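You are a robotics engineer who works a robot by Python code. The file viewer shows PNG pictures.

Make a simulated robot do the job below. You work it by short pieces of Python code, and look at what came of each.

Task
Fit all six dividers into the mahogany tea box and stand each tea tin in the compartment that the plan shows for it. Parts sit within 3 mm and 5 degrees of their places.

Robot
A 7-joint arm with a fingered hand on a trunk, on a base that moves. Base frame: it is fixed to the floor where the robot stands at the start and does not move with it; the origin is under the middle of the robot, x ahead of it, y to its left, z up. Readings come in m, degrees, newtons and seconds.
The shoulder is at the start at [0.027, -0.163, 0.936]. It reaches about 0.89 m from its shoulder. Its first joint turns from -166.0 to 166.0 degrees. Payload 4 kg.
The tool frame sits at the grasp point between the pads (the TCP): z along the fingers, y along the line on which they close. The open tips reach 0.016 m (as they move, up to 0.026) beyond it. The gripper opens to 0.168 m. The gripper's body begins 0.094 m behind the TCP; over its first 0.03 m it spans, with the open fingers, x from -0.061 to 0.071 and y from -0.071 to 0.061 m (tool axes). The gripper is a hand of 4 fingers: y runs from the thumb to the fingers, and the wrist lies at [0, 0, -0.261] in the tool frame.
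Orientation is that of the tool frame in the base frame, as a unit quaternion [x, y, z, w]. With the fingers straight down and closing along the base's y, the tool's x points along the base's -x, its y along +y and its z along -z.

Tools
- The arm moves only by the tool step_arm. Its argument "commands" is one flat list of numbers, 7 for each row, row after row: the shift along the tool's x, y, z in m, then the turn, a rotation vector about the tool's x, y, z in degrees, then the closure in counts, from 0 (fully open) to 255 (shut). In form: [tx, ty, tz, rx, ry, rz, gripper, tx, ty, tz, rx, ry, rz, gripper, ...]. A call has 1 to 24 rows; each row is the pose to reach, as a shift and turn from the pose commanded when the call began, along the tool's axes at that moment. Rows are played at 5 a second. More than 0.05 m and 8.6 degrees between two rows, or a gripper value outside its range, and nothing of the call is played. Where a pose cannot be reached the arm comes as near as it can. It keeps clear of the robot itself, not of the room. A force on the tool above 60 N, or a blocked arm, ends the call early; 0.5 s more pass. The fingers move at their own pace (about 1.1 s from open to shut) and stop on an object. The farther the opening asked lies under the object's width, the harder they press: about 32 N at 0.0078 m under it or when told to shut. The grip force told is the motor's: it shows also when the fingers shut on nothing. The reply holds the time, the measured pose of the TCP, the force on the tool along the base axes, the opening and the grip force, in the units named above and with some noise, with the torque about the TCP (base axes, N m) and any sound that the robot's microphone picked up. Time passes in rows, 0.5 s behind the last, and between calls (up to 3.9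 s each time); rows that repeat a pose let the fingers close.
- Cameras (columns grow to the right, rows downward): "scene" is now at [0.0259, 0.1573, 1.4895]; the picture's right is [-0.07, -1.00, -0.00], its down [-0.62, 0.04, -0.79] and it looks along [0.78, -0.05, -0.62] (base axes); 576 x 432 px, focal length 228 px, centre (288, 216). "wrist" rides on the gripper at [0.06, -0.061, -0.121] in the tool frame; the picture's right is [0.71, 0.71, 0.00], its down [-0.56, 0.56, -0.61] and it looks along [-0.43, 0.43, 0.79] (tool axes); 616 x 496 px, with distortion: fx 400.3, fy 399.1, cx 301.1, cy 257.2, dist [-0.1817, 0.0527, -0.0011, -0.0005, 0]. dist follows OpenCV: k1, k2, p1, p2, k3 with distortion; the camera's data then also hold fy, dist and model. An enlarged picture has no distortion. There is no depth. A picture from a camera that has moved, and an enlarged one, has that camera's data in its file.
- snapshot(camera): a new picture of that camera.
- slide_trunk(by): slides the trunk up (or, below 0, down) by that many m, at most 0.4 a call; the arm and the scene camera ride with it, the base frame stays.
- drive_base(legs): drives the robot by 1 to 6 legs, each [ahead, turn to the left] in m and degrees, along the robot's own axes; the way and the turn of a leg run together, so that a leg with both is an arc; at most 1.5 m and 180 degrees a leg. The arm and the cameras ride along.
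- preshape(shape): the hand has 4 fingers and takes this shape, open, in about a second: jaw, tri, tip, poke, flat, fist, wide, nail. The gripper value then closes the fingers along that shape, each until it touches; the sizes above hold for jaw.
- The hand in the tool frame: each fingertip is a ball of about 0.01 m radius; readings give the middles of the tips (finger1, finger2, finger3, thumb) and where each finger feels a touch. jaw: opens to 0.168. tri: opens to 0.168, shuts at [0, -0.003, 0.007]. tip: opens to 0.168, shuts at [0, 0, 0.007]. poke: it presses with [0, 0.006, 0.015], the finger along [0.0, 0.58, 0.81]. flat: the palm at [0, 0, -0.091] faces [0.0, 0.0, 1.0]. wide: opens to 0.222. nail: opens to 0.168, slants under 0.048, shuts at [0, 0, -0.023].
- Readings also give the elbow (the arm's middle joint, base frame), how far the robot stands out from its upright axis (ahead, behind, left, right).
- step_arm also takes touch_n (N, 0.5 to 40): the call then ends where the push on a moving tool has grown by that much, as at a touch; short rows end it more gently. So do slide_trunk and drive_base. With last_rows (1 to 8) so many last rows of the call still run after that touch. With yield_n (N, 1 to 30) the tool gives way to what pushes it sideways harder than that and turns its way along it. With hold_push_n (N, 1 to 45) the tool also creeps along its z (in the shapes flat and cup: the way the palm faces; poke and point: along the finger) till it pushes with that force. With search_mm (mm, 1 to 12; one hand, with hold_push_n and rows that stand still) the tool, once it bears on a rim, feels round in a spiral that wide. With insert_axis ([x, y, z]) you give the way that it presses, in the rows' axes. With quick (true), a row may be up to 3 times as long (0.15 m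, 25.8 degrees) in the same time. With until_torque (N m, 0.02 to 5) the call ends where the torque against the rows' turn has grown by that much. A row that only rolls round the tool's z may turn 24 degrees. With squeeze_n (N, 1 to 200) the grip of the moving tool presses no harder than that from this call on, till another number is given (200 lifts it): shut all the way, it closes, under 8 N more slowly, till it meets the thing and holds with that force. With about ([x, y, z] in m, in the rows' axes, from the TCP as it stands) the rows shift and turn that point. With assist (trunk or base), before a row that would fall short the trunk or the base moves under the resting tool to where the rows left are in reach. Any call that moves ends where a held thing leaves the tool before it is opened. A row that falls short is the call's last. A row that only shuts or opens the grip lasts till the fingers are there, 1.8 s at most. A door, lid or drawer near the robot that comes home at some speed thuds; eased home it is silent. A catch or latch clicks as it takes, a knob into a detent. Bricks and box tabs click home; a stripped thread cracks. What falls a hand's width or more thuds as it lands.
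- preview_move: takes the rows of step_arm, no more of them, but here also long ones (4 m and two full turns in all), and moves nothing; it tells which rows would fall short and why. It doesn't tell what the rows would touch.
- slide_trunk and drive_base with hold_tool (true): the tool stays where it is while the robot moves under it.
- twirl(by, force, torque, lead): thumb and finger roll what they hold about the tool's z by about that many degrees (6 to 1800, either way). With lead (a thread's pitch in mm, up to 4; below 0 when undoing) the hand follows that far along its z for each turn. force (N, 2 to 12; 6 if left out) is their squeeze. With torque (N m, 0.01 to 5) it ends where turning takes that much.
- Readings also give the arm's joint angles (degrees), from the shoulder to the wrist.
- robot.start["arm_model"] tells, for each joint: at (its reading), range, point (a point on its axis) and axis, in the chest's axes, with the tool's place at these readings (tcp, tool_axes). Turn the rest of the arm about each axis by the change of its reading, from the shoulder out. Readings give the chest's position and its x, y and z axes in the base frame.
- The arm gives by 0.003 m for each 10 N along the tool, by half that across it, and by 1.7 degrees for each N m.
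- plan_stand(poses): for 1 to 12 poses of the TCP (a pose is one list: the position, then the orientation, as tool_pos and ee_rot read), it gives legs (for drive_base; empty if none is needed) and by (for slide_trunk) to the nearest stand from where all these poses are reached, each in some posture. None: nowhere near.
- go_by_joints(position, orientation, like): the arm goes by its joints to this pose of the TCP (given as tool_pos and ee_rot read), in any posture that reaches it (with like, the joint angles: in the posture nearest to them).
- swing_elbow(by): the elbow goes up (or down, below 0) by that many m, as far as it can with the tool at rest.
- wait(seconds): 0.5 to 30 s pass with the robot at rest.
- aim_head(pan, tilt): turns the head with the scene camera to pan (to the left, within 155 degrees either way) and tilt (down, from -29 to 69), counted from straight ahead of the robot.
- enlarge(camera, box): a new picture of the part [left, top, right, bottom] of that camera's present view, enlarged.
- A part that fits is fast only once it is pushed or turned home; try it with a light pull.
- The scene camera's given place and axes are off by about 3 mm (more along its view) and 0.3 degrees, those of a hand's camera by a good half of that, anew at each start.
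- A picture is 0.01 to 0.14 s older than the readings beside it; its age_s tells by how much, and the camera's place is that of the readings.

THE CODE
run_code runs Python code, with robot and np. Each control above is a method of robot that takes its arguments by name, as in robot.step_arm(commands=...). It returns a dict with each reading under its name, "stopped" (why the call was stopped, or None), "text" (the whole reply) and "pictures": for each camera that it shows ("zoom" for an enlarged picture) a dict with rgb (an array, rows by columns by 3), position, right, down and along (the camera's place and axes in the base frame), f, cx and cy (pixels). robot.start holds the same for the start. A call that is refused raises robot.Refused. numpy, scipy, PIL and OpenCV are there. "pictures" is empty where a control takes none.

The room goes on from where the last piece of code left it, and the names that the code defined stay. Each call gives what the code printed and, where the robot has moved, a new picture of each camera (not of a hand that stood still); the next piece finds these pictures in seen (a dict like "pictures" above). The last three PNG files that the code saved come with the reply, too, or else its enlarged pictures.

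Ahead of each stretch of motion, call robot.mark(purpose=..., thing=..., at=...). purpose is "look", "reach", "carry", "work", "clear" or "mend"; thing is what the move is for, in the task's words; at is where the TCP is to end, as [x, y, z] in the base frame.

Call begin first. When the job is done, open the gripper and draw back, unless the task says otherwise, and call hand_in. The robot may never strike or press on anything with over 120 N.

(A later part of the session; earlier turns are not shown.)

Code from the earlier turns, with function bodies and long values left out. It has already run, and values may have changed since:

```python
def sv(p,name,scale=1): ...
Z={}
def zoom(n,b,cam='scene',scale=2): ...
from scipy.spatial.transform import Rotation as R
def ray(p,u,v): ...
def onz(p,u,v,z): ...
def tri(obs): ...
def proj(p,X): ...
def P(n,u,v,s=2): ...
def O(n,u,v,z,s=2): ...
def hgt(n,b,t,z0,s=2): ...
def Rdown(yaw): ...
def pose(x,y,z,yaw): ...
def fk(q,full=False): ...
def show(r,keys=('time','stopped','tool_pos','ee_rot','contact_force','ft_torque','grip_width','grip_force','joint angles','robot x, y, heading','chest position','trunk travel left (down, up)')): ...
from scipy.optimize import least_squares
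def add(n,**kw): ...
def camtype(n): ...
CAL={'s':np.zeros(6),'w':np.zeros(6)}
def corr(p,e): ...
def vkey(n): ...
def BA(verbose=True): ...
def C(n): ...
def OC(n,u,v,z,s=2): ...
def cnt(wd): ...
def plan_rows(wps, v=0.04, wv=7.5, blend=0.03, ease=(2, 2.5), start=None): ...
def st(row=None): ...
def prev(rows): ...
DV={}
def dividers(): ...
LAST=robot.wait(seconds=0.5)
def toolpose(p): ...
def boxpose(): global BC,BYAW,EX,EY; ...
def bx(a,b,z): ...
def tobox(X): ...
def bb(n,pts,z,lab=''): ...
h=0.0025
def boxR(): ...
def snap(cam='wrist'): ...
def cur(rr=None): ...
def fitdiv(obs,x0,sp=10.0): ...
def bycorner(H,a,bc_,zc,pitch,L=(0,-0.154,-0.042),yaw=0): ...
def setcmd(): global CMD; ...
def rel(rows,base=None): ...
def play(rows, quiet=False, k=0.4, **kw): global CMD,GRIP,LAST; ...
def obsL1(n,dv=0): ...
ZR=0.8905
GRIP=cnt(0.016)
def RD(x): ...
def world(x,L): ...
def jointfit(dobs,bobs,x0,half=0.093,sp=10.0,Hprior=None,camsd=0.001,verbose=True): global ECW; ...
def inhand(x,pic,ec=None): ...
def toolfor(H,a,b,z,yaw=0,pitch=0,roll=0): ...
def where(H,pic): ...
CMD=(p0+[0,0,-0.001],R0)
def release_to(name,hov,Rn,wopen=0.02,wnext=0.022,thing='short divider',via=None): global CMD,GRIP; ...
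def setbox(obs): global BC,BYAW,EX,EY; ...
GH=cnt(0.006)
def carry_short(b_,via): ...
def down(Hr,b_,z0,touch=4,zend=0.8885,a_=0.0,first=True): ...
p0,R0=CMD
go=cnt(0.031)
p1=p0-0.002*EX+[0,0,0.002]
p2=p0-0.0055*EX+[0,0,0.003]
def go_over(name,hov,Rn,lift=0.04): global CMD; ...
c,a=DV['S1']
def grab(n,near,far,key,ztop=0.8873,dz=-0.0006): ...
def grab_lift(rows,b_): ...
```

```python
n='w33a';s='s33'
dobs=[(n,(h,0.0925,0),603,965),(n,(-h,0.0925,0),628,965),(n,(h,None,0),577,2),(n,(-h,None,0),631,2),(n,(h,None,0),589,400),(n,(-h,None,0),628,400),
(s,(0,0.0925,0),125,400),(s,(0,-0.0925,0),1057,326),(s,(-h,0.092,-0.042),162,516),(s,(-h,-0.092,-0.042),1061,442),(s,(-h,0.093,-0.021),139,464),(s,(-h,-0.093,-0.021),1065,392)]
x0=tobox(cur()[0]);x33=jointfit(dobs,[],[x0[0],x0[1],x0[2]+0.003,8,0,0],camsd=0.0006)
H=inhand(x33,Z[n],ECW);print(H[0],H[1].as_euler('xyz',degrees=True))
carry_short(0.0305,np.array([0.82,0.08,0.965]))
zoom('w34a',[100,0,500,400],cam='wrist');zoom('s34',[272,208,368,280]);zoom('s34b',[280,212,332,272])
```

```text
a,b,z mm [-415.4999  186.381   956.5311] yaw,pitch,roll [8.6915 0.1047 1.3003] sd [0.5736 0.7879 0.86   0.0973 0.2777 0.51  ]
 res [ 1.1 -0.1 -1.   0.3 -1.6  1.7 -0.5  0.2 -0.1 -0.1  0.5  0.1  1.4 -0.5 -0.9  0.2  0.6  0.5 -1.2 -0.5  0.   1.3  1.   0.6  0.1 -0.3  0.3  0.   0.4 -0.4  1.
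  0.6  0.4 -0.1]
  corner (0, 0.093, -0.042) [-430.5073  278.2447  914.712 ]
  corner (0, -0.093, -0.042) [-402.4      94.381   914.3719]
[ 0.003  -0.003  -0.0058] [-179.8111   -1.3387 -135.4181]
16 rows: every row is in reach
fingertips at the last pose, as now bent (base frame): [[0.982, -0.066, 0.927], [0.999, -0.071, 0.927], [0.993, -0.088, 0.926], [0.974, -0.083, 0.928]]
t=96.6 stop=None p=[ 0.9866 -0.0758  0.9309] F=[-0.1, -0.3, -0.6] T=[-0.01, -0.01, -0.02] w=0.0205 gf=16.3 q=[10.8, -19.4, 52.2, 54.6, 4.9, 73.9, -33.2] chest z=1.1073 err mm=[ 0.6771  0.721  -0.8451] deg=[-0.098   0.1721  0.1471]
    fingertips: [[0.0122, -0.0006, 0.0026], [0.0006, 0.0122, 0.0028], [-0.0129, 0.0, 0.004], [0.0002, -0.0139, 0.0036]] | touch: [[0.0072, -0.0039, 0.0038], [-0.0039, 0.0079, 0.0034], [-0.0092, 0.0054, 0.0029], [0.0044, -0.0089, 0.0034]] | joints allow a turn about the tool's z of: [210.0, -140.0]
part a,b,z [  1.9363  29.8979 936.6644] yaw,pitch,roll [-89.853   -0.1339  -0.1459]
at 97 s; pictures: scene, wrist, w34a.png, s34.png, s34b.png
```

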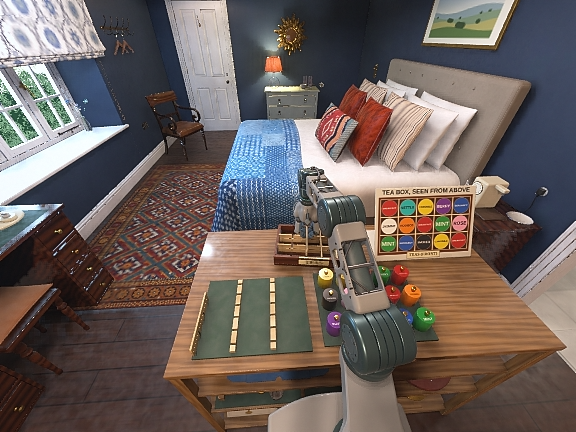

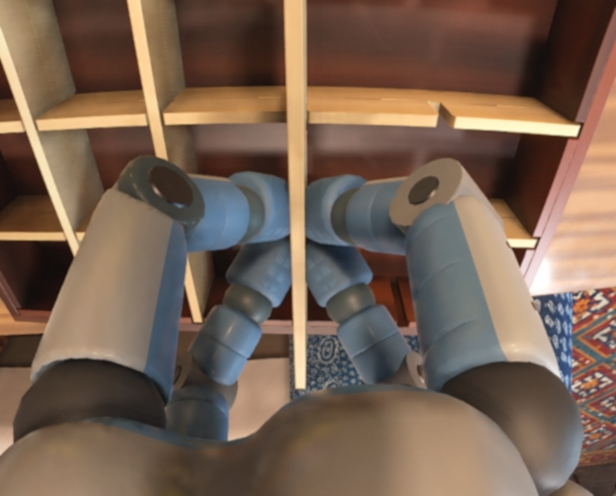

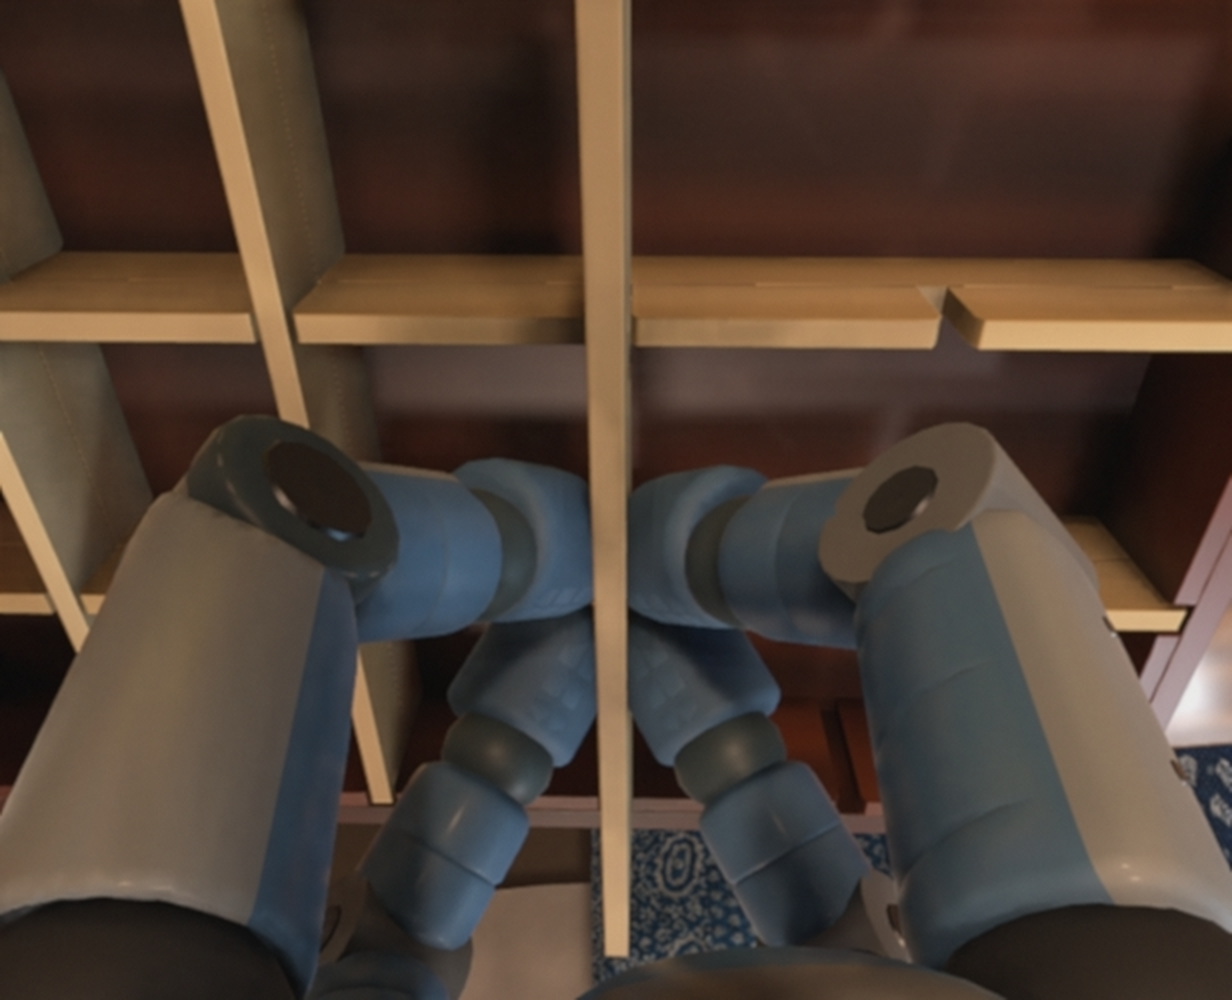

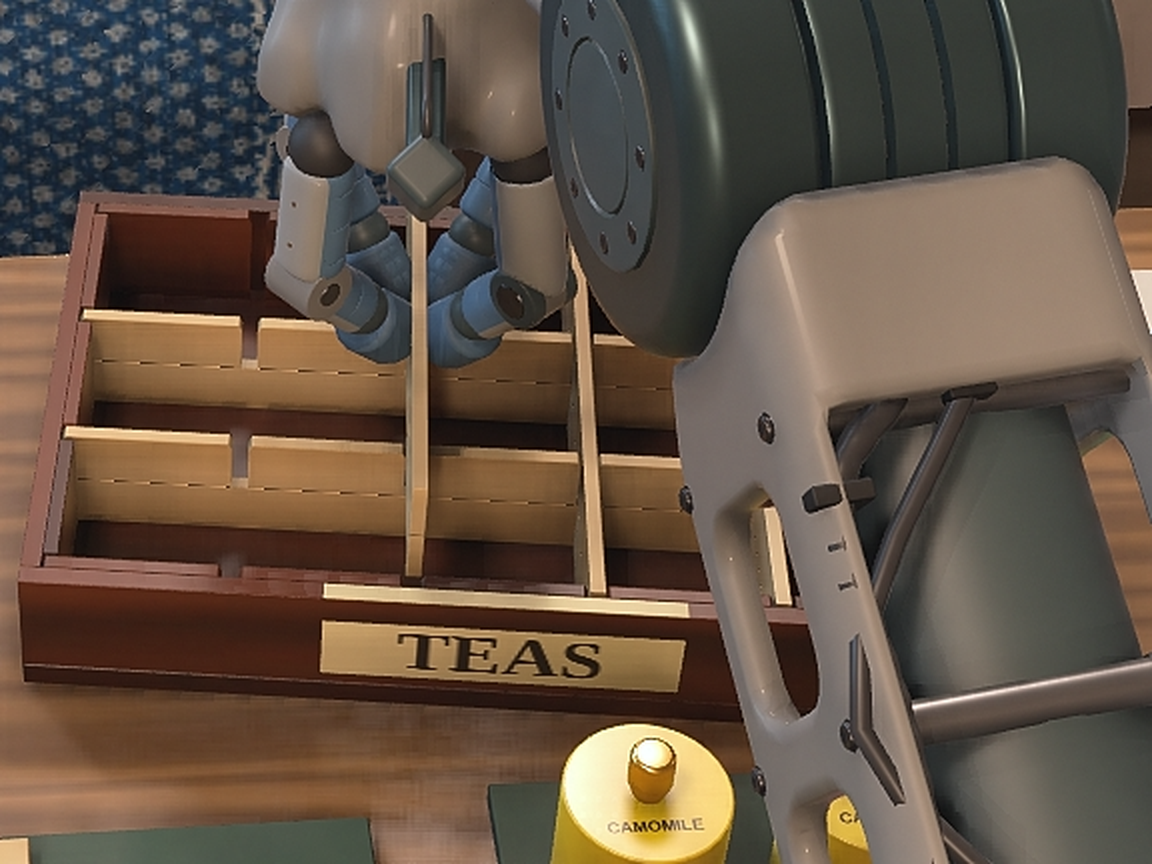

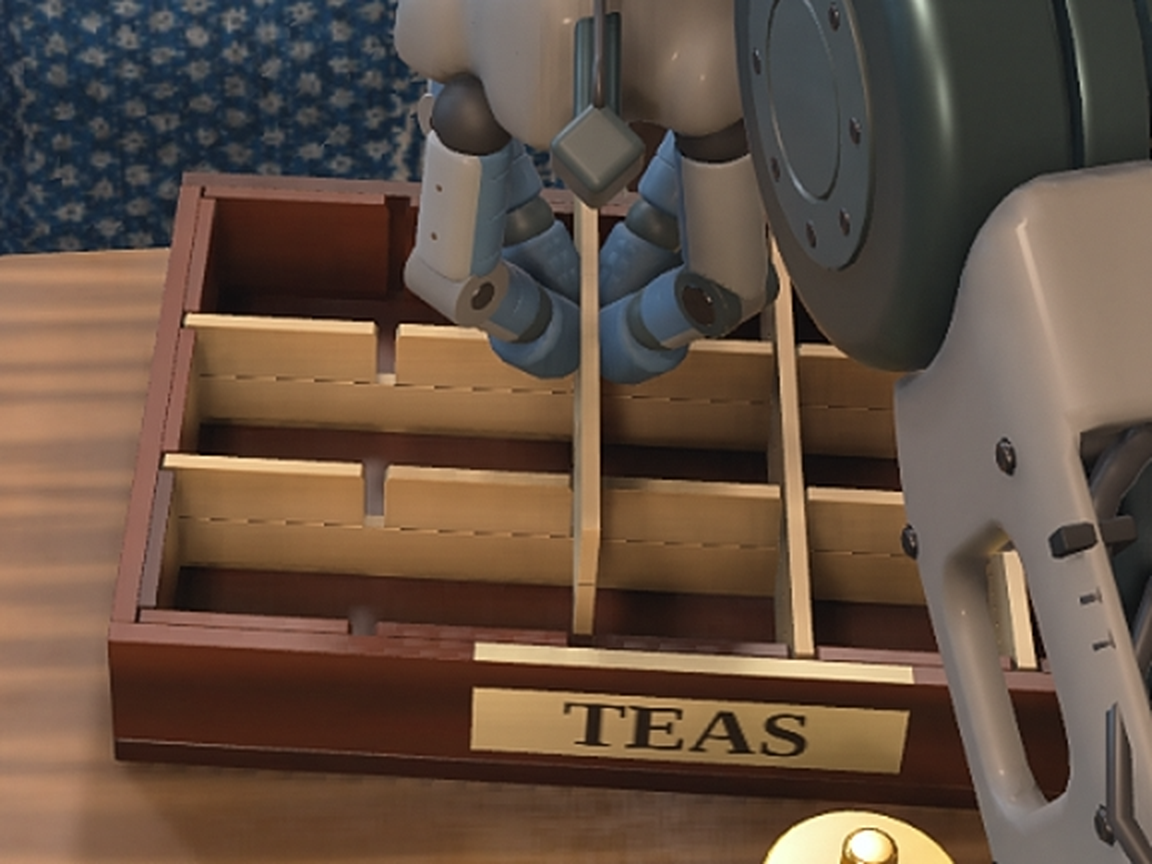

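```python
n='w34a';t='s34b'
bb(n,[(252,342),(299,342),(636,346),(934,348),(979,350),(1179,631),(383,803),(200,0),(835,812),(866,812),(560,828),(690,830)],ZR)
dobs=[(n,(h,0.0925,0),604,957),(n,(-h,0.0925,0),628,957),(n,(h,None,0),575,2),(n,(-h,None,0),628,2),(n,(h,None,0),587,400),(n,(-h,None,0),627,400),
(t,(0,-0.0925,0),591,530),(t,(0,-0.092,-0.042),583,634),(t,(0,-0.093,-0.021),587,584),(t,(0,None,0),590,215)]
bobs=[(n,252,342,ZR,-28,-34.2),(n,299,342,ZR,-28,-26.2),(n,636,346,ZR,-28,34.9),(n,934,348,ZR,-28,87.8),(n,979,350,ZR,-28,95.8),(n,1179,631,ZR,33,153.4),(n,835,812,ZR,94,87.45),(n,866,812,ZR,94,95.55),(n,560,828,ZR,101,None),(n,690,830,ZR,101,None),(n,383,803,ZR,None,-30.5),(n,200,0,ZR,None,-30.5),
(t,183,171,ZR,101,162),(t,108,640,ZR,-101,162),(t,476,644,ZR,-94.4,60),(t,912,667,ZR,-94.4,-60),(t,475,659,ZR,-100.6,60),(t,913,683,ZR,-100.6,-60),(t,385,195,ZR,94,95.55),(t,411,196,ZR,94,87.45),(t,347,633,ZR,-94,95.55),(t,377,635,ZR,-94,87.45),(t,804,657,ZR,-93.5,-30.5)]
x34=jointfit(dobs,bobs,[0,0.0305,0.937,-90,0,0],Hprior=(H,n));print(ECW)
H2=inhand(x34,Z[n],ECW);print(H2[0],H2[1].as_euler('xyz',degrees=True),'before',H[0])
ok=abs(x34[0])<0.003 and abs(x34[1]-0.0305)<0.003 and abs(x34[3]+90)<1
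if ok:
    Hr=inhand(x34,Z[n]);setcmd()
    def down(Hr,b_,z0,touch=4,zend=0.8885,a_=0.0):
        z1=min(z0-0.001,0.9365)
        zs=[z1,0.9342]+list(np.linspace(0.9342,zend,int(np.ceil((0.9342-zend)/0.0048))+1)[1:])
        play([(*toolfor(Hr,a_,b_,z,-90),GH) for z in zs],touch_n=touch);return where(Hr,snap())
    y=down(Hr,0.0305,x34[2],touch=4.5,zend=0.906)
    zoom('s35',[280,212,332,272]);zoom('w35a',[100,0,500,400],cam='wrist')
```

```text
w34a (-25.1,-36.8) (-25.1,-28.2) (-24.7,33.2) (-24.7,86.8) (-24.4,94.9) (37.2,153.2) (96.0,-32.5) (-75.6,-31.9) (96.7,86.4) (96.5,94.4) (104.6,14.0) (104.6,48.9)
a,b,z mm [ -0.7085  31.1825 935.8871] yaw,pitch,roll [-89.6265  -0.1088  -0.1598] sd [0.4228 0.1507 0.4003 0.0811 0.1369 0.3293]
 res [ 0.9 -0.2 -0.8  0.2 -1.2  1.9 -1.2  0.9 -0.5 -0.4  0.1  0.3 -0.3  0.5  0.3 -0.2 -3.1 -0.4 -0.8  0.9 -1.4  0.9 -0.3  2.1 -0.1  2.6  2.1 -3.8  0.8 -4.6  0.4
  0.3 -0.1 -0.4  1.6  0.9  0.2  0.  -0.5 -1.6 -0.3 -1.3  0.1 -0.2 -0.1 -0.4  0.3  0.2  0.5  0.4 -0.1  0.6  0.5  0.3 -0.1 -0.  -0.  -0.3  0.  -0.6  0.2  0.2
 -0.4 -0.  -0.2  1.3 -3.2 -0.9 -1.3  0.4 -0.5 -0.  -0.3  0.6 -0.4  0.1 -0.7]
  corner (0, 0.093, -0.042) [ 92.2103  31.671  893.7108]
  corner (0, -0.093, -0.042) [-93.7854  30.4586 894.064 ]
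[ 0.0013 -0.0032 -0.0009 -0.0026  0.0008 -0.0011]
[ 0.0028 -0.003  -0.0061] [-179.9312   -1.3268 -135.5644] before [ 0.003  -0.003  -0.0058]
t=98.5 stop=stopped in row 7: the force on the tool changed by as much as was asked; the commanded pose now lies on the row's line, as far along as the tool got p=[ 0.9872 -0.0769  0.9149] F=[-0.7, 0.4, 1.1] T=[-0.04, -0.12, 0.0] w=0.0209 gf=16.3 q=[11.0, -19.6, 53.2, 56.0, 4.5, 71.4, -32.3] chest z=1.1072 err mm=[ 0.1726 -0.1433 13.9261] deg=[-0.2766 -0.1093 -0.0626]
    fingertips: [[0.0122, -0.0006, 0.0026], [0.0006, 0.0122, 0.0028], [-0.013, 0.0004, 0.003], [0.0002, -0.0139, 0.0036]] | touch: [[0.0065, -0.0038, 0.0019], [-0.0042, 0.0076, 0.0028], [-0.0077, 0.0032, 0.0031], [0.0055, -0.0081, 0.0031]] | joints allow a turn about the tool's z of: [210.0, -140.0] | stopped in row 7: the force on the tool changed by as much as was asked; the commanded pose now lies on the row's line, as far along as the tool got
part a,b,z [  0.1934  30.4441 919.8975] yaw,pitch,roll [-90.0622   0.1891  -0.2295]
at 99 s; pictures: scene, wrist, s35.png, w35a.png
```

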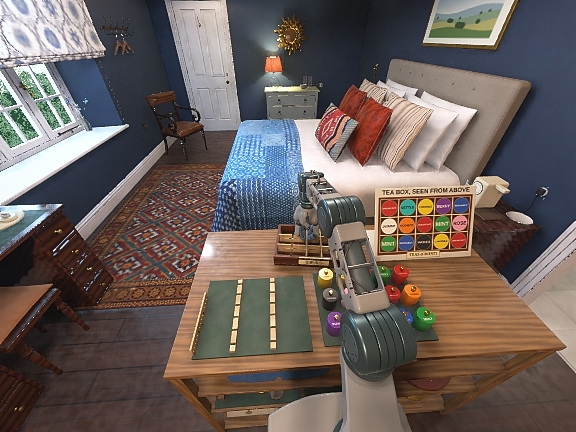

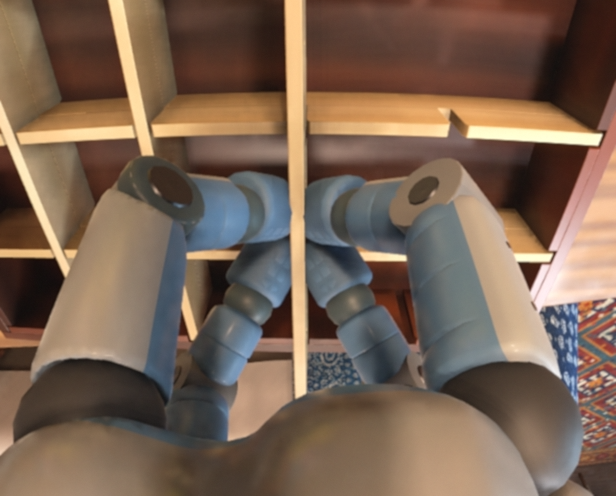

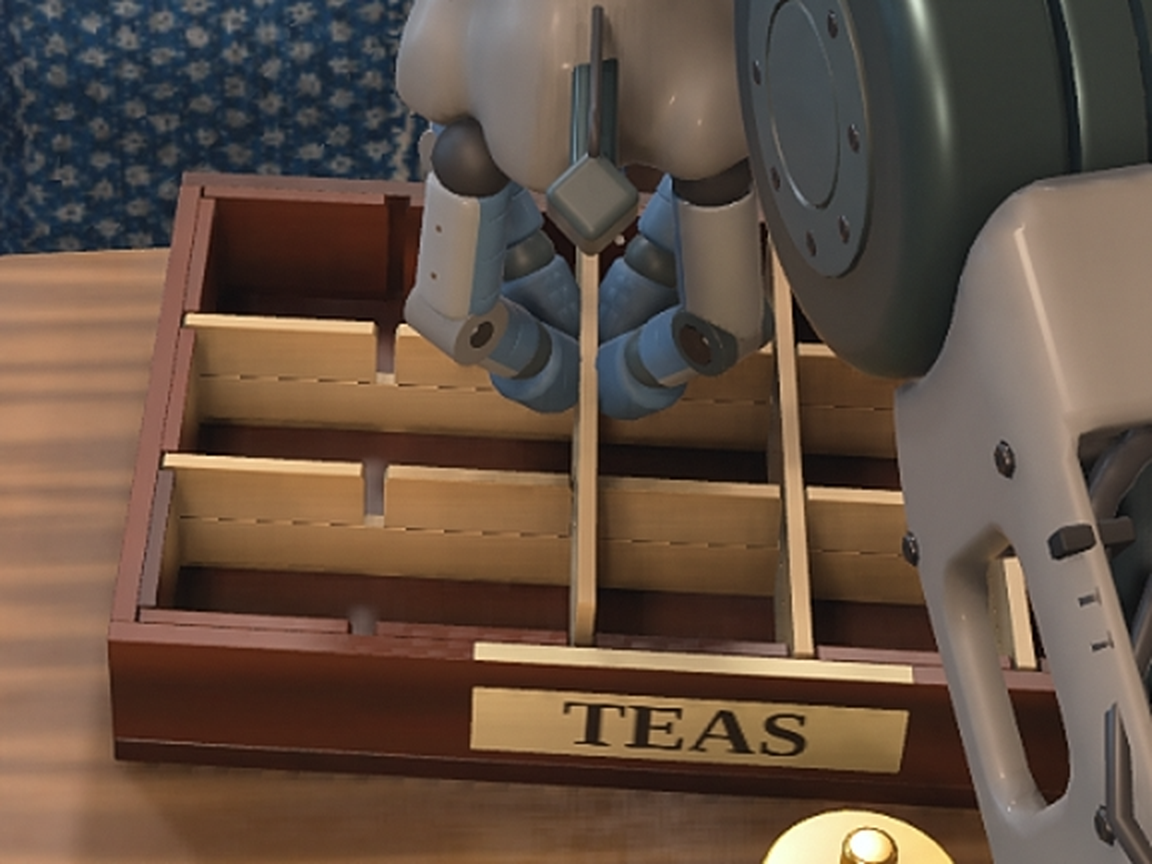

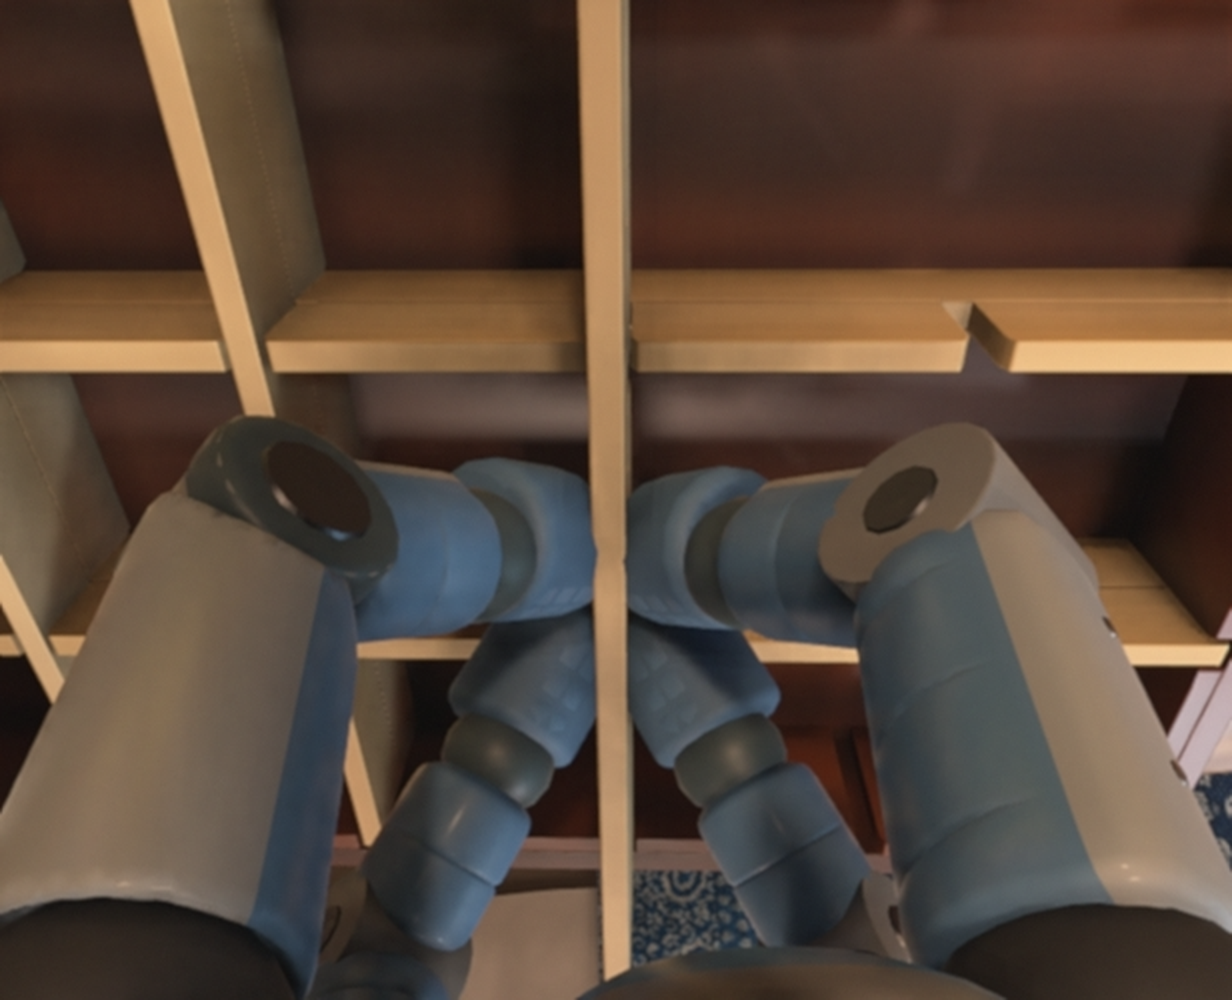

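```python
zoom('s35b',[294,236,318,262]);zoom('w35b',[240,300,360,410],cam='wrist')
n='w35a';t='s35'
for z in (0.903,0.905,0.907,0.909): bb(t,[(586,603)],z,str(z))
bb(n,[(226,372),(274,372),(634,371),(961,371),(1009,372),(1221,666),(560,868),(690,870),(600,850),(634,851)],ZR)
```

```text
0.903 s35 (-89.5,30.2)
0.905 s35 (-91.3,30.3)
0.907 s35 (-93.2,30.4)
0.909 s35 (-95.0,30.4)
 w35a (-24.8,-36.1) (-24.8,-28.0) (-24.9,32.4) (-24.9,86.1) (-24.7,94.0) (36.4,152.2) (103.1,13.7) (103.2,46.6) (96.0,24.0) (96.2,32.4)
at 99 s; pictures: s35b.png, w35b.png
```

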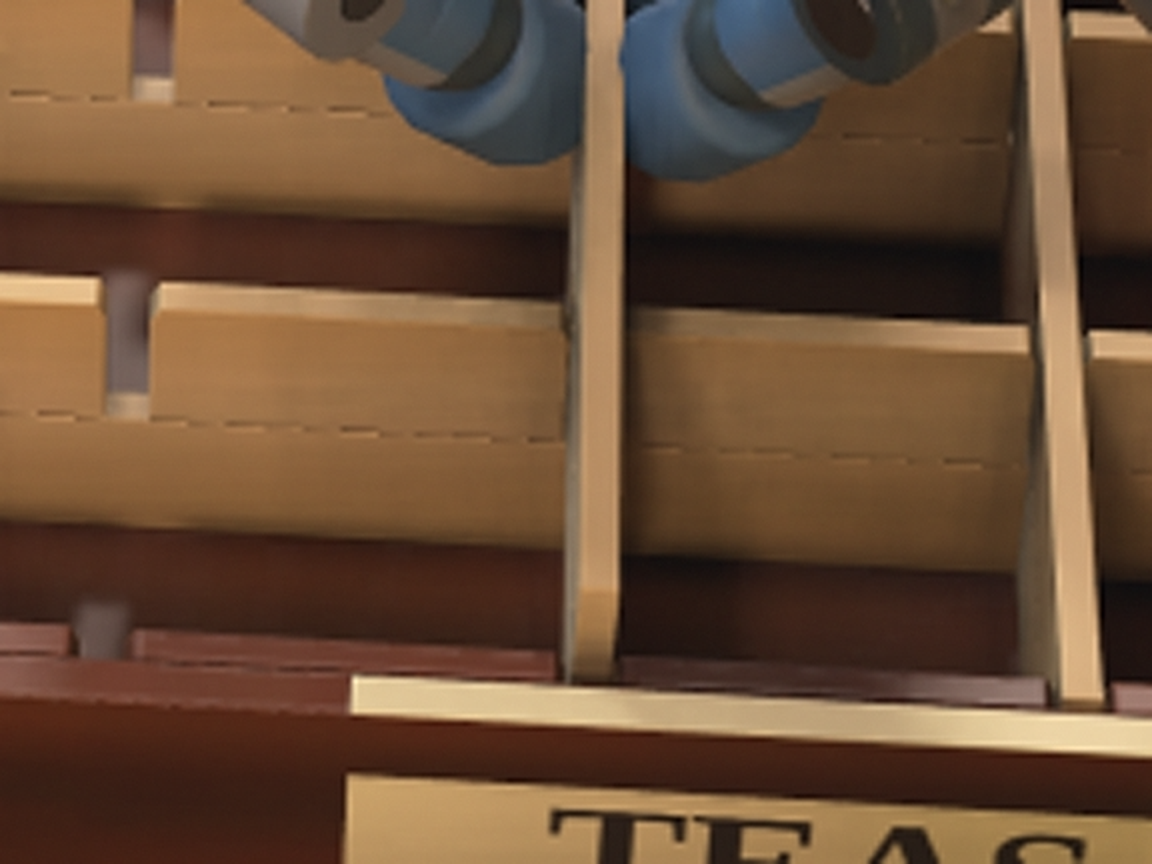

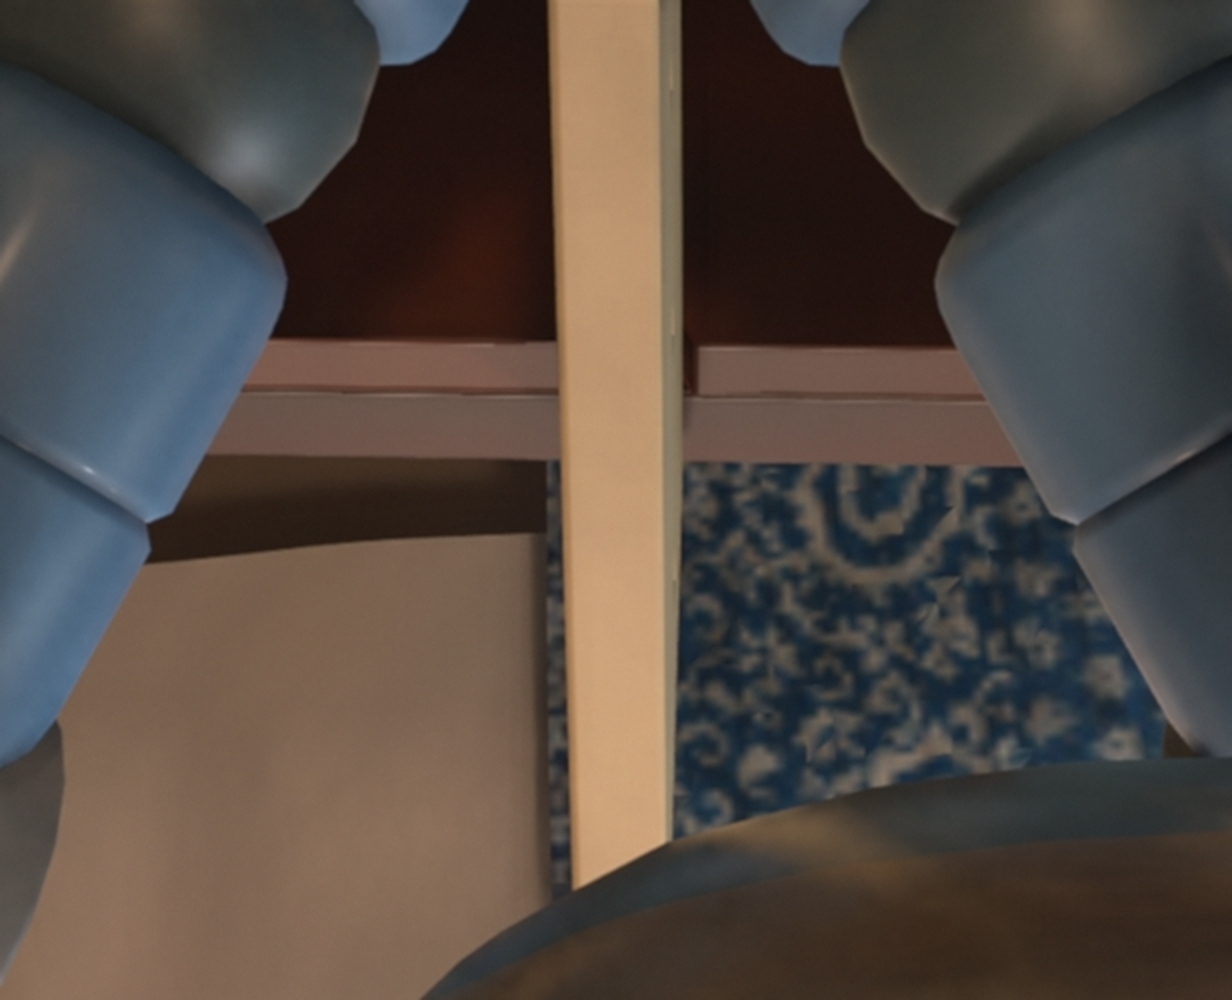

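```python
m='w35b';t2='s35b'
dobs=[(m,(-h,0.092,-0.042),684,425),(m,(h,None,0),549,2),(m,(-h,None,0),659,2),(m,(h,None,0),572,860),(m,(-h,None,0),666,820),(n,(h,None,0),578,2),(n,(-h,None,0),625,2),(m,(-h,None,-0.042),683,100),
(t2,(0,-0.0925,0),600,591),(t2,(0,None,0),605,20)]
bobs=[(n,226,372,ZR,-28,-34.2),(n,274,372,ZR,-28,-26.2),(n,634,371,ZR,-28,34.9),(n,961,371,ZR,-28,87.8),(n,1009,372,ZR,-28,95.8),(n,1221,666,ZR,33,153.4),(m,697,395,ZR,94,34.55),(m,230,455,ZR,101,None),(m,1000,466,ZR,101,None),(m,260,391,ZR,94,None),
(t,183,171,ZR,101,162),(t,108,640,ZR,-101,162),(t2,353,676,ZR,-94.4,60),(t2,351,712,ZR,-100.6,60),(t,912,667,ZR,-94.4,-60),(t2,556,680,ZR,-94,34.55),(t2,620,684,ZR,-94,26.45),(t2,1080,706,ZR,-93.5,-30.5)]
def fit_tilt():
    pv=np.array([0,0,0.003])
    def mk(y):
        Rp=R.from_rotvec(np.radians(y[0])*H2[1].apply([1,0,0]))
        Hh=(pv+Rp.apply(H2[0]-pv)+y[1:4],Rp*H2[1]*R.from_euler('ZY',y[4:6],degrees=True))
        pt,Rt=toolpose(corr(Z[n],y[6:12]));X=tobox(pt+Rt.apply(Hh[0]));return np.r_[X,(boxR().inv()*Rt*Hh[1]).as_euler('ZXY',degrees=True)]
    def res(y):
        x=mk(y);o=[];ec={'w':y[6:12],'s':y[12:18]}
        cam=lambda n_:corr(Z[n_],CAL[camtype(n_)]+ec[camtype(n_)])
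        for n_,L,u,v in dobs:
            pc=cam(n_);sg=(0.00025 if camtype(n_)=='w' else 0.0004)
            if L[1] is None:
                A=world(x,(L[0],-0.05,L[2]));B=world(x,(L[0],0.05,L[2]));o_,d_=ray(pc,u/2,v/2);nn=np.cross(d_,B-A);o.append((A-o_)@nn/np.linalg.norm(nn)/sg)
            else:
                X=world(x,L);d=(X-pc['position'])@pc['along'];o+=list((proj(pc,X)[0]-[u/2,v/2])*d/pc['f']/sg)
        for n_,u,v,z,a_,b_ in bobs:
            X=tobox(onz(cam(n_),u/2,v/2,z));s_=0.00025 if camtype(n_)=='w' else 0.0005
            if a_ is not None: o.append((X[0]-a_/1000)/s_)
            if b_ is not None: o.append((X[1]-b_/1000)/s_)
        o.append((world(x,(0,0.092,-0.042))[2]-ZR)/0.0002)
        o+=list(y[1:4]/0.002)+list(y[4:6]/0.5)+list(y[6:12]/np.array([.002]*6))+list(y[12:18]/0.001)
        return np.array(o)
    s_=least_squares(res,np.r_[7,np.zeros(17)],x_scale=[.1]+[.001]*3+[.1,.1]+[.001]*12,loss='soft_l1',f_scale=2)
    x=mk(s_.x);print(s_.x[:12]);print(x*[1e3,1e3,1e3,1,1,1]);print(np.round(res(s_.x),1))
    for L in [(0,0.093,-0.042),(0,-0.093,-0.042),(0,-0.093,0)]: print('  corner',L,tobox(world(x,L))*1000)
    return x
x35=fit_tilt()
```

```text
[ 8.2543 -0.0008  0.0007  0.0015  0.3377  0.6845  0.002  -0.0028 -0.0018 -0.002  -0.0017 -0.0007]
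[ -0.311   30.7468 918.6388 -89.7824   8.4074   0.3016]
[-0.4 -0.2 -0.3 -0.3 -0.2 -0.1 -0.5  1.5  0.4 -1.1 -0.2 -0.2  0.2 -0.5  0.2  0.1 -0.2 -2.9  0.  -0.   0.7 -0.7  0.8  1.2 -0.1  0.9 -1.3 -1.3  0.8  1.1  0.3
 -0.1 -0.4 -0.8 -0.  -0.2  0.1 -1.6  0.   0.6  0.4  0.5  0.6  0.3  0.6  0.2 -0.4  0.4  0.8  0.7  1.4  1.  -1.4 -0.9 -1.  -0.9 -0.3  0.  -0.2  0.3 -0.3  0.
 -0.5]
  corner (0, 0.093, -0.042) [ 97.8288  31.3407 890.6883]
  corner (0, -0.093, -0.042) [-86.171   30.6417 863.4931]
  corner (0, -0.093, 0) [-92.3109  30.3973 905.0412]
at 99 s; pictures: none, as the robot has not moved
```

```python
Hr=inhand(x35,Z[n]);setcmd()
def byfar(Hr,af,zf,pi,b_):
    o=RD([0,0,0,-90,pi,0]).apply([0,0.093,-0.042]);return toolfor(Hr,af-o[0],b_,zf-o[2],-90,pi)
seq=[(0.0972,0.8928,7.8),(0.0955,0.8935,6.0),(0.0938,0.8935,4.0),(0.0926,0.893,2.4),(0.0922,0.892,1.8),(0.0922,0.8895,1.5),(0.0922,0.8865,1.2),(0.0922,0.8865,1.2)]
rows=[(*byfar(Hr,*q,0.0304),GH) for q in seq]
if 'every row' in prev(rows):
    robot.mark(purpose='mend',thing='short divider',at=list(rows[-1][0]))
    play(rows);where(Hr,snap())
    zoom('s36',[280,212,332,272]);zoom('w36a',[100,0,500,400],cam='wrist');zoom('w36b',[240,300,360,410],cam='wrist')
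```

```text
8 rows: every row is in reach
fingertips at the last pose, as now bent (base frame): [[0.98, -0.067, 0.918], [0.996, -0.072, 0.916], [0.991, -0.089, 0.917], [0.973, -0.083, 0.918]]
t=100.6 stop=None p=[ 0.9857 -0.0766  0.9216] F=[-0.4, 0.2, -0.6] T=[0.03, -0.03, 0.02] w=0.0209 gf=16.1 q=[4.6, -10.6, 63.7, 35.7, 4.7, 88.2, -35.0] chest z=1.1073 err mm=[ 0.3666  0.083  -0.3141] deg=[-0.1426  0.0203 -0.1735]
    fingertips: [[0.0122, -0.0006, 0.0026], [0.0006, 0.0122, 0.0028], [-0.013, 0.0004, 0.003], [0.0002, -0.0139, 0.0036]] | touch: [[0.0068, -0.0042, 0.0035], [-0.0045, 0.0079, 0.0031], [-0.0083, 0.0048, 0.003], [0.0044, -0.0089, 0.0028]] | joints allow a turn about the tool's z of: [220.0, -160.0]
part a,b,z [ -1.3321  30.6237 926.2214] yaw,pitch,roll [-90.1705   1.2247  -0.142 ]
at 101 s; pictures: scene, wrist, s36.png, w36a.png, w36b.png
```

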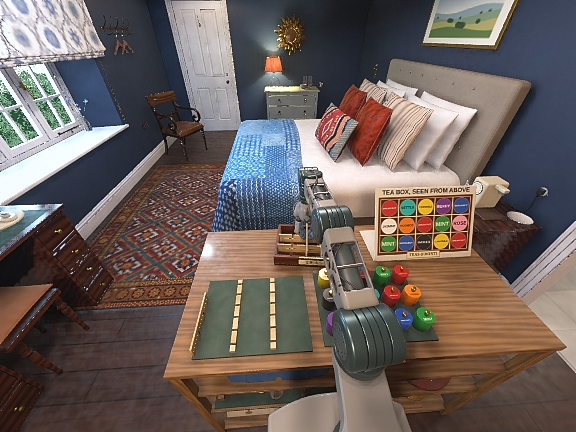

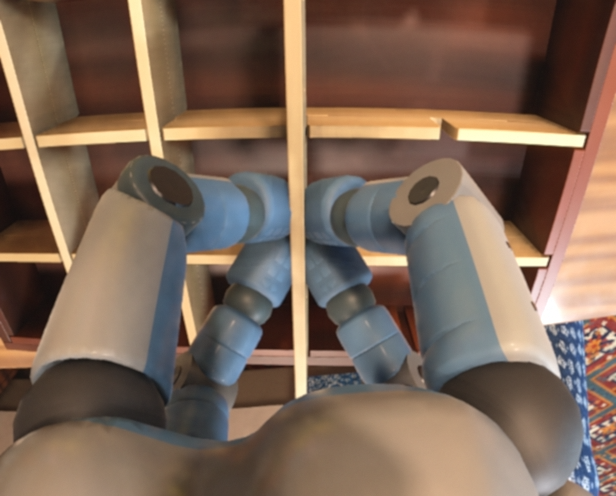

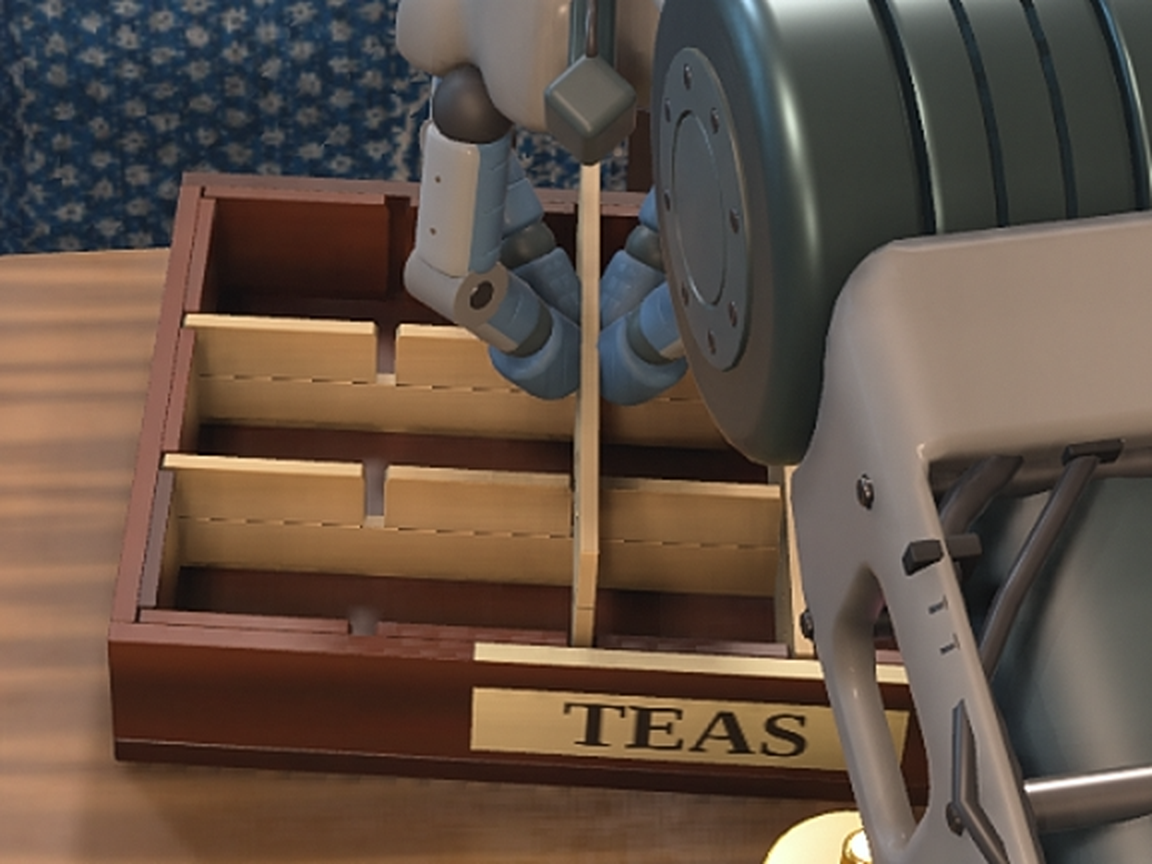

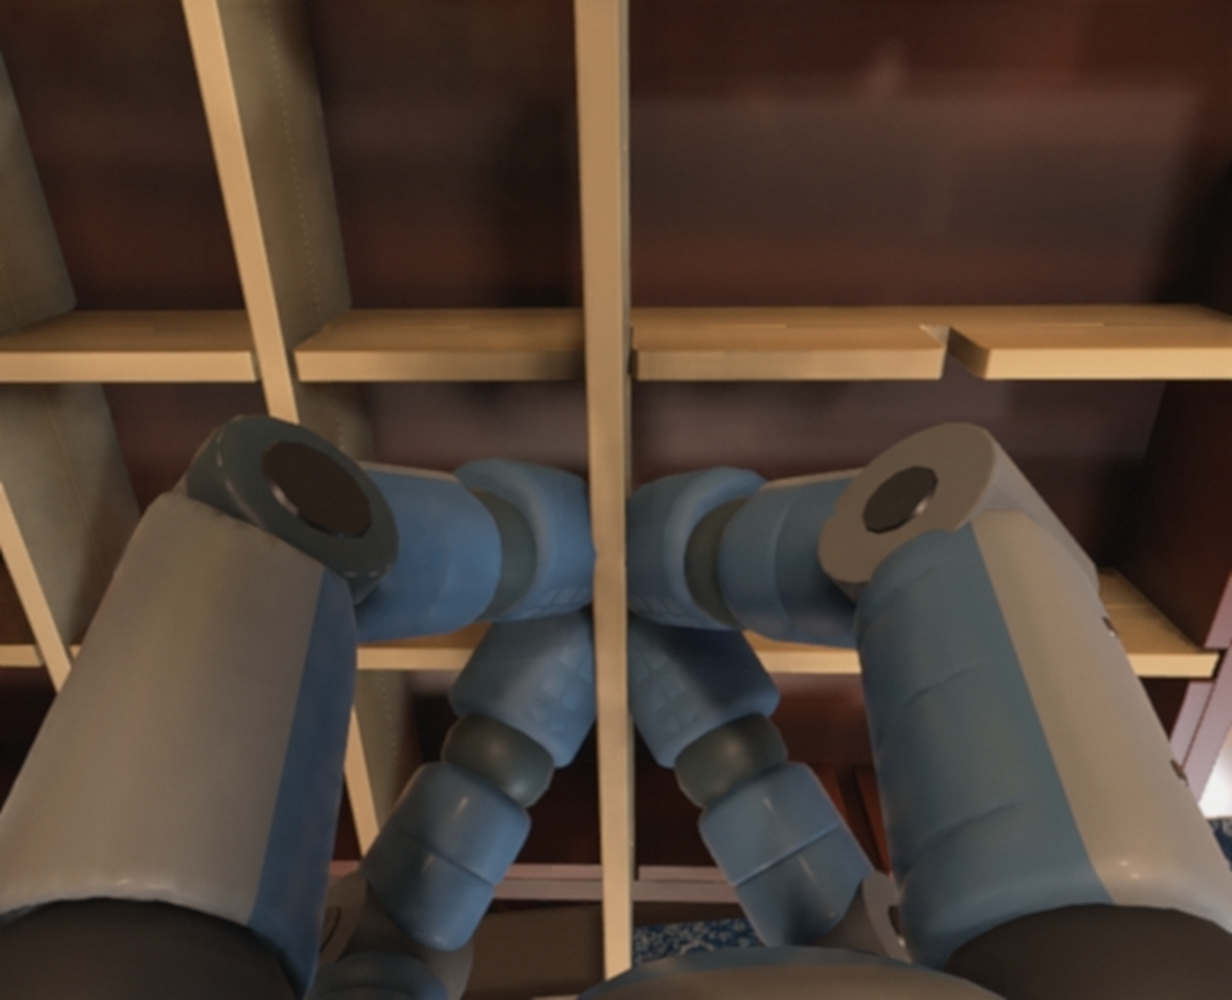

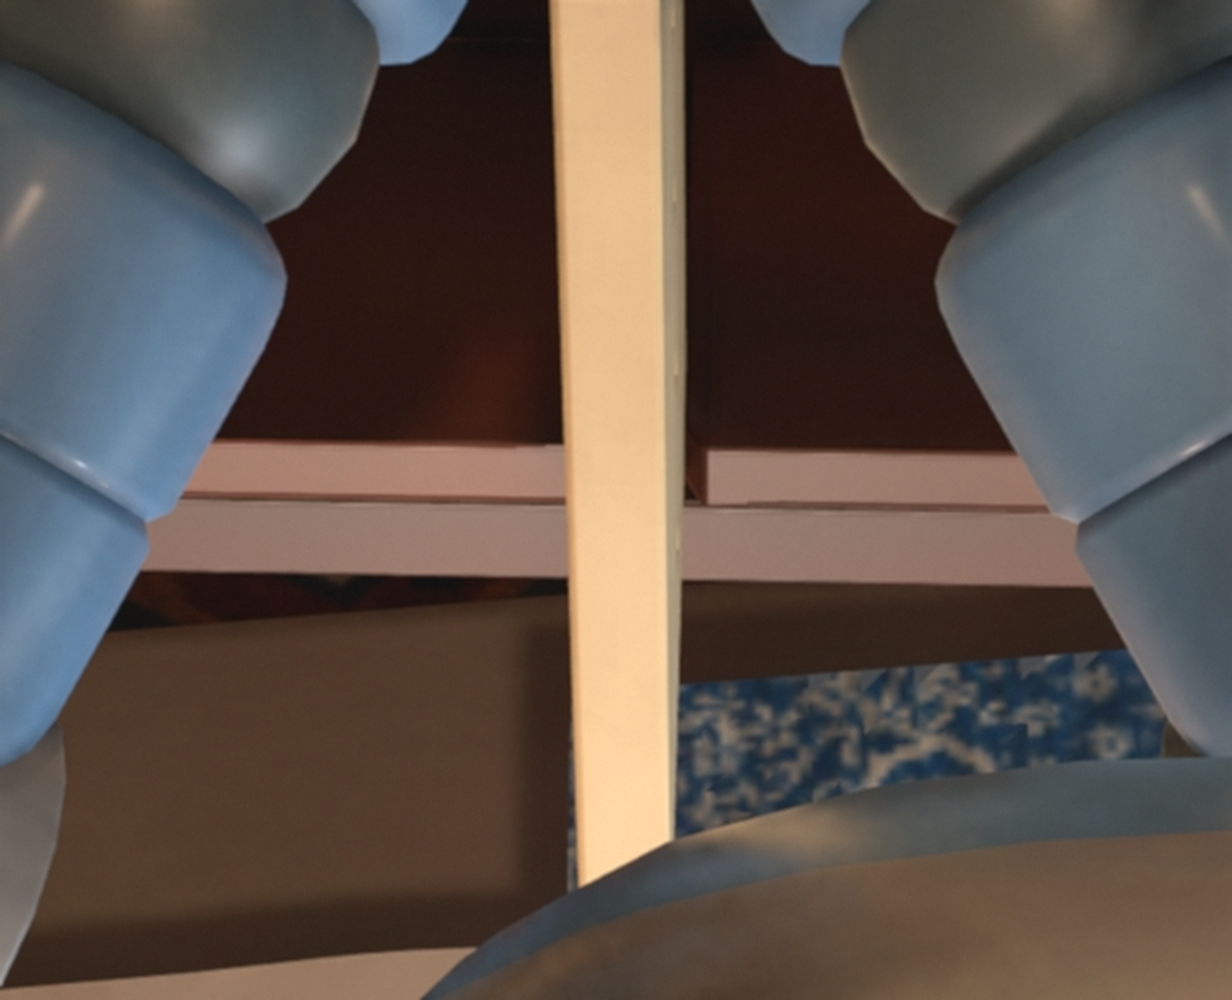

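```python
setcmd()
robot.mark(purpose='carry',thing='short divider',at=list(bx(0,0.0305,0.902)))
rows=[(*toolfor(Hr,-0.0008,0.0306,z,-90.1,pi),GH) for z,pi in [(0.922,0.6),(0.917,0.2),(0.912,0),(0.9065,0)]]
play(rows,touch_n=5);y=where(Hr,snap())
def let_go(shift):
    setcmd();p0,R0=CMD;go=cnt(0.031)
    robot.mark(purpose='clear',thing='short divider',at=list(p0))
    play([(p0,R0,go),(p0+shift*0.3,R0,go),(p0+shift,R0,go),(p0+shift,R0,go)])
if y[2]<0.909: let_go(-0.003*EX+[0,0,0.001])
zoom('s37',[280,212,332,272]);zoom('w37a',[100,0,500,400],cam='wrist')
```

```text
t=101.9 stop=None p=[ 0.9856 -0.0773  0.9003] F=[1.1, -0.1, -0.6] T=[-0.01, 0.01, 0.01] w=0.0204 gf=15.5 q=[-1.5, -1.2, 67.7, 32.2, -3.6, 89.2, -30.2] chest z=1.1073 err mm=[-0.4971 -0.5431 -1.4135] deg=[ 0.3936  0.3149 -0.0435]
    fingertips: [[0.0122, -0.0006, 0.0026], [0.0006, 0.0122, 0.0028], [-0.013, 0.0004, 0.003], [0.0002, -0.0139, 0.0036]] | touch: [[0.0079, -0.0043, 0.0028], [-0.0038, 0.0088, 0.0035], [-0.0079, 0.0041, 0.0031], [0.0051, -0.0086, 0.002]] | joints allow a turn about the tool's z of: [220.0, -150.0]
part a,b,z [ -1.07    29.9125 905.1449] yaw,pitch,roll [-90.1425  -0.4211   0.277 ]
t=104.3 stop=None p=[ 0.9831 -0.0759  0.9016] F=[-0.7, 1.1, 1.9] T=[0.02, 0.0, 0.05] w=0.0311 gf=0.0 q=[-0.6, -2.4, 65.6, 36.2, -2.9, 87.3, -30.5] chest z=1.1073 err mm=[0.3135 0.405  0.2848] deg=[ 0.0801 -0.0181  0.0379]
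    fingertips: [[0.024, 0.0001, 0.0066], [0.0008, 0.024, 0.0054], [-0.0242, 0.0, 0.0063], [-0.0004, -0.0233, 0.0065]] | touch: [-, [-0.0055, 0.034, 0.0045], -, -] | joints allow a turn about the tool's z of: [230.0, -160.0]
at 104 s; pictures: scene, wrist, s37.png, w37a.png
```

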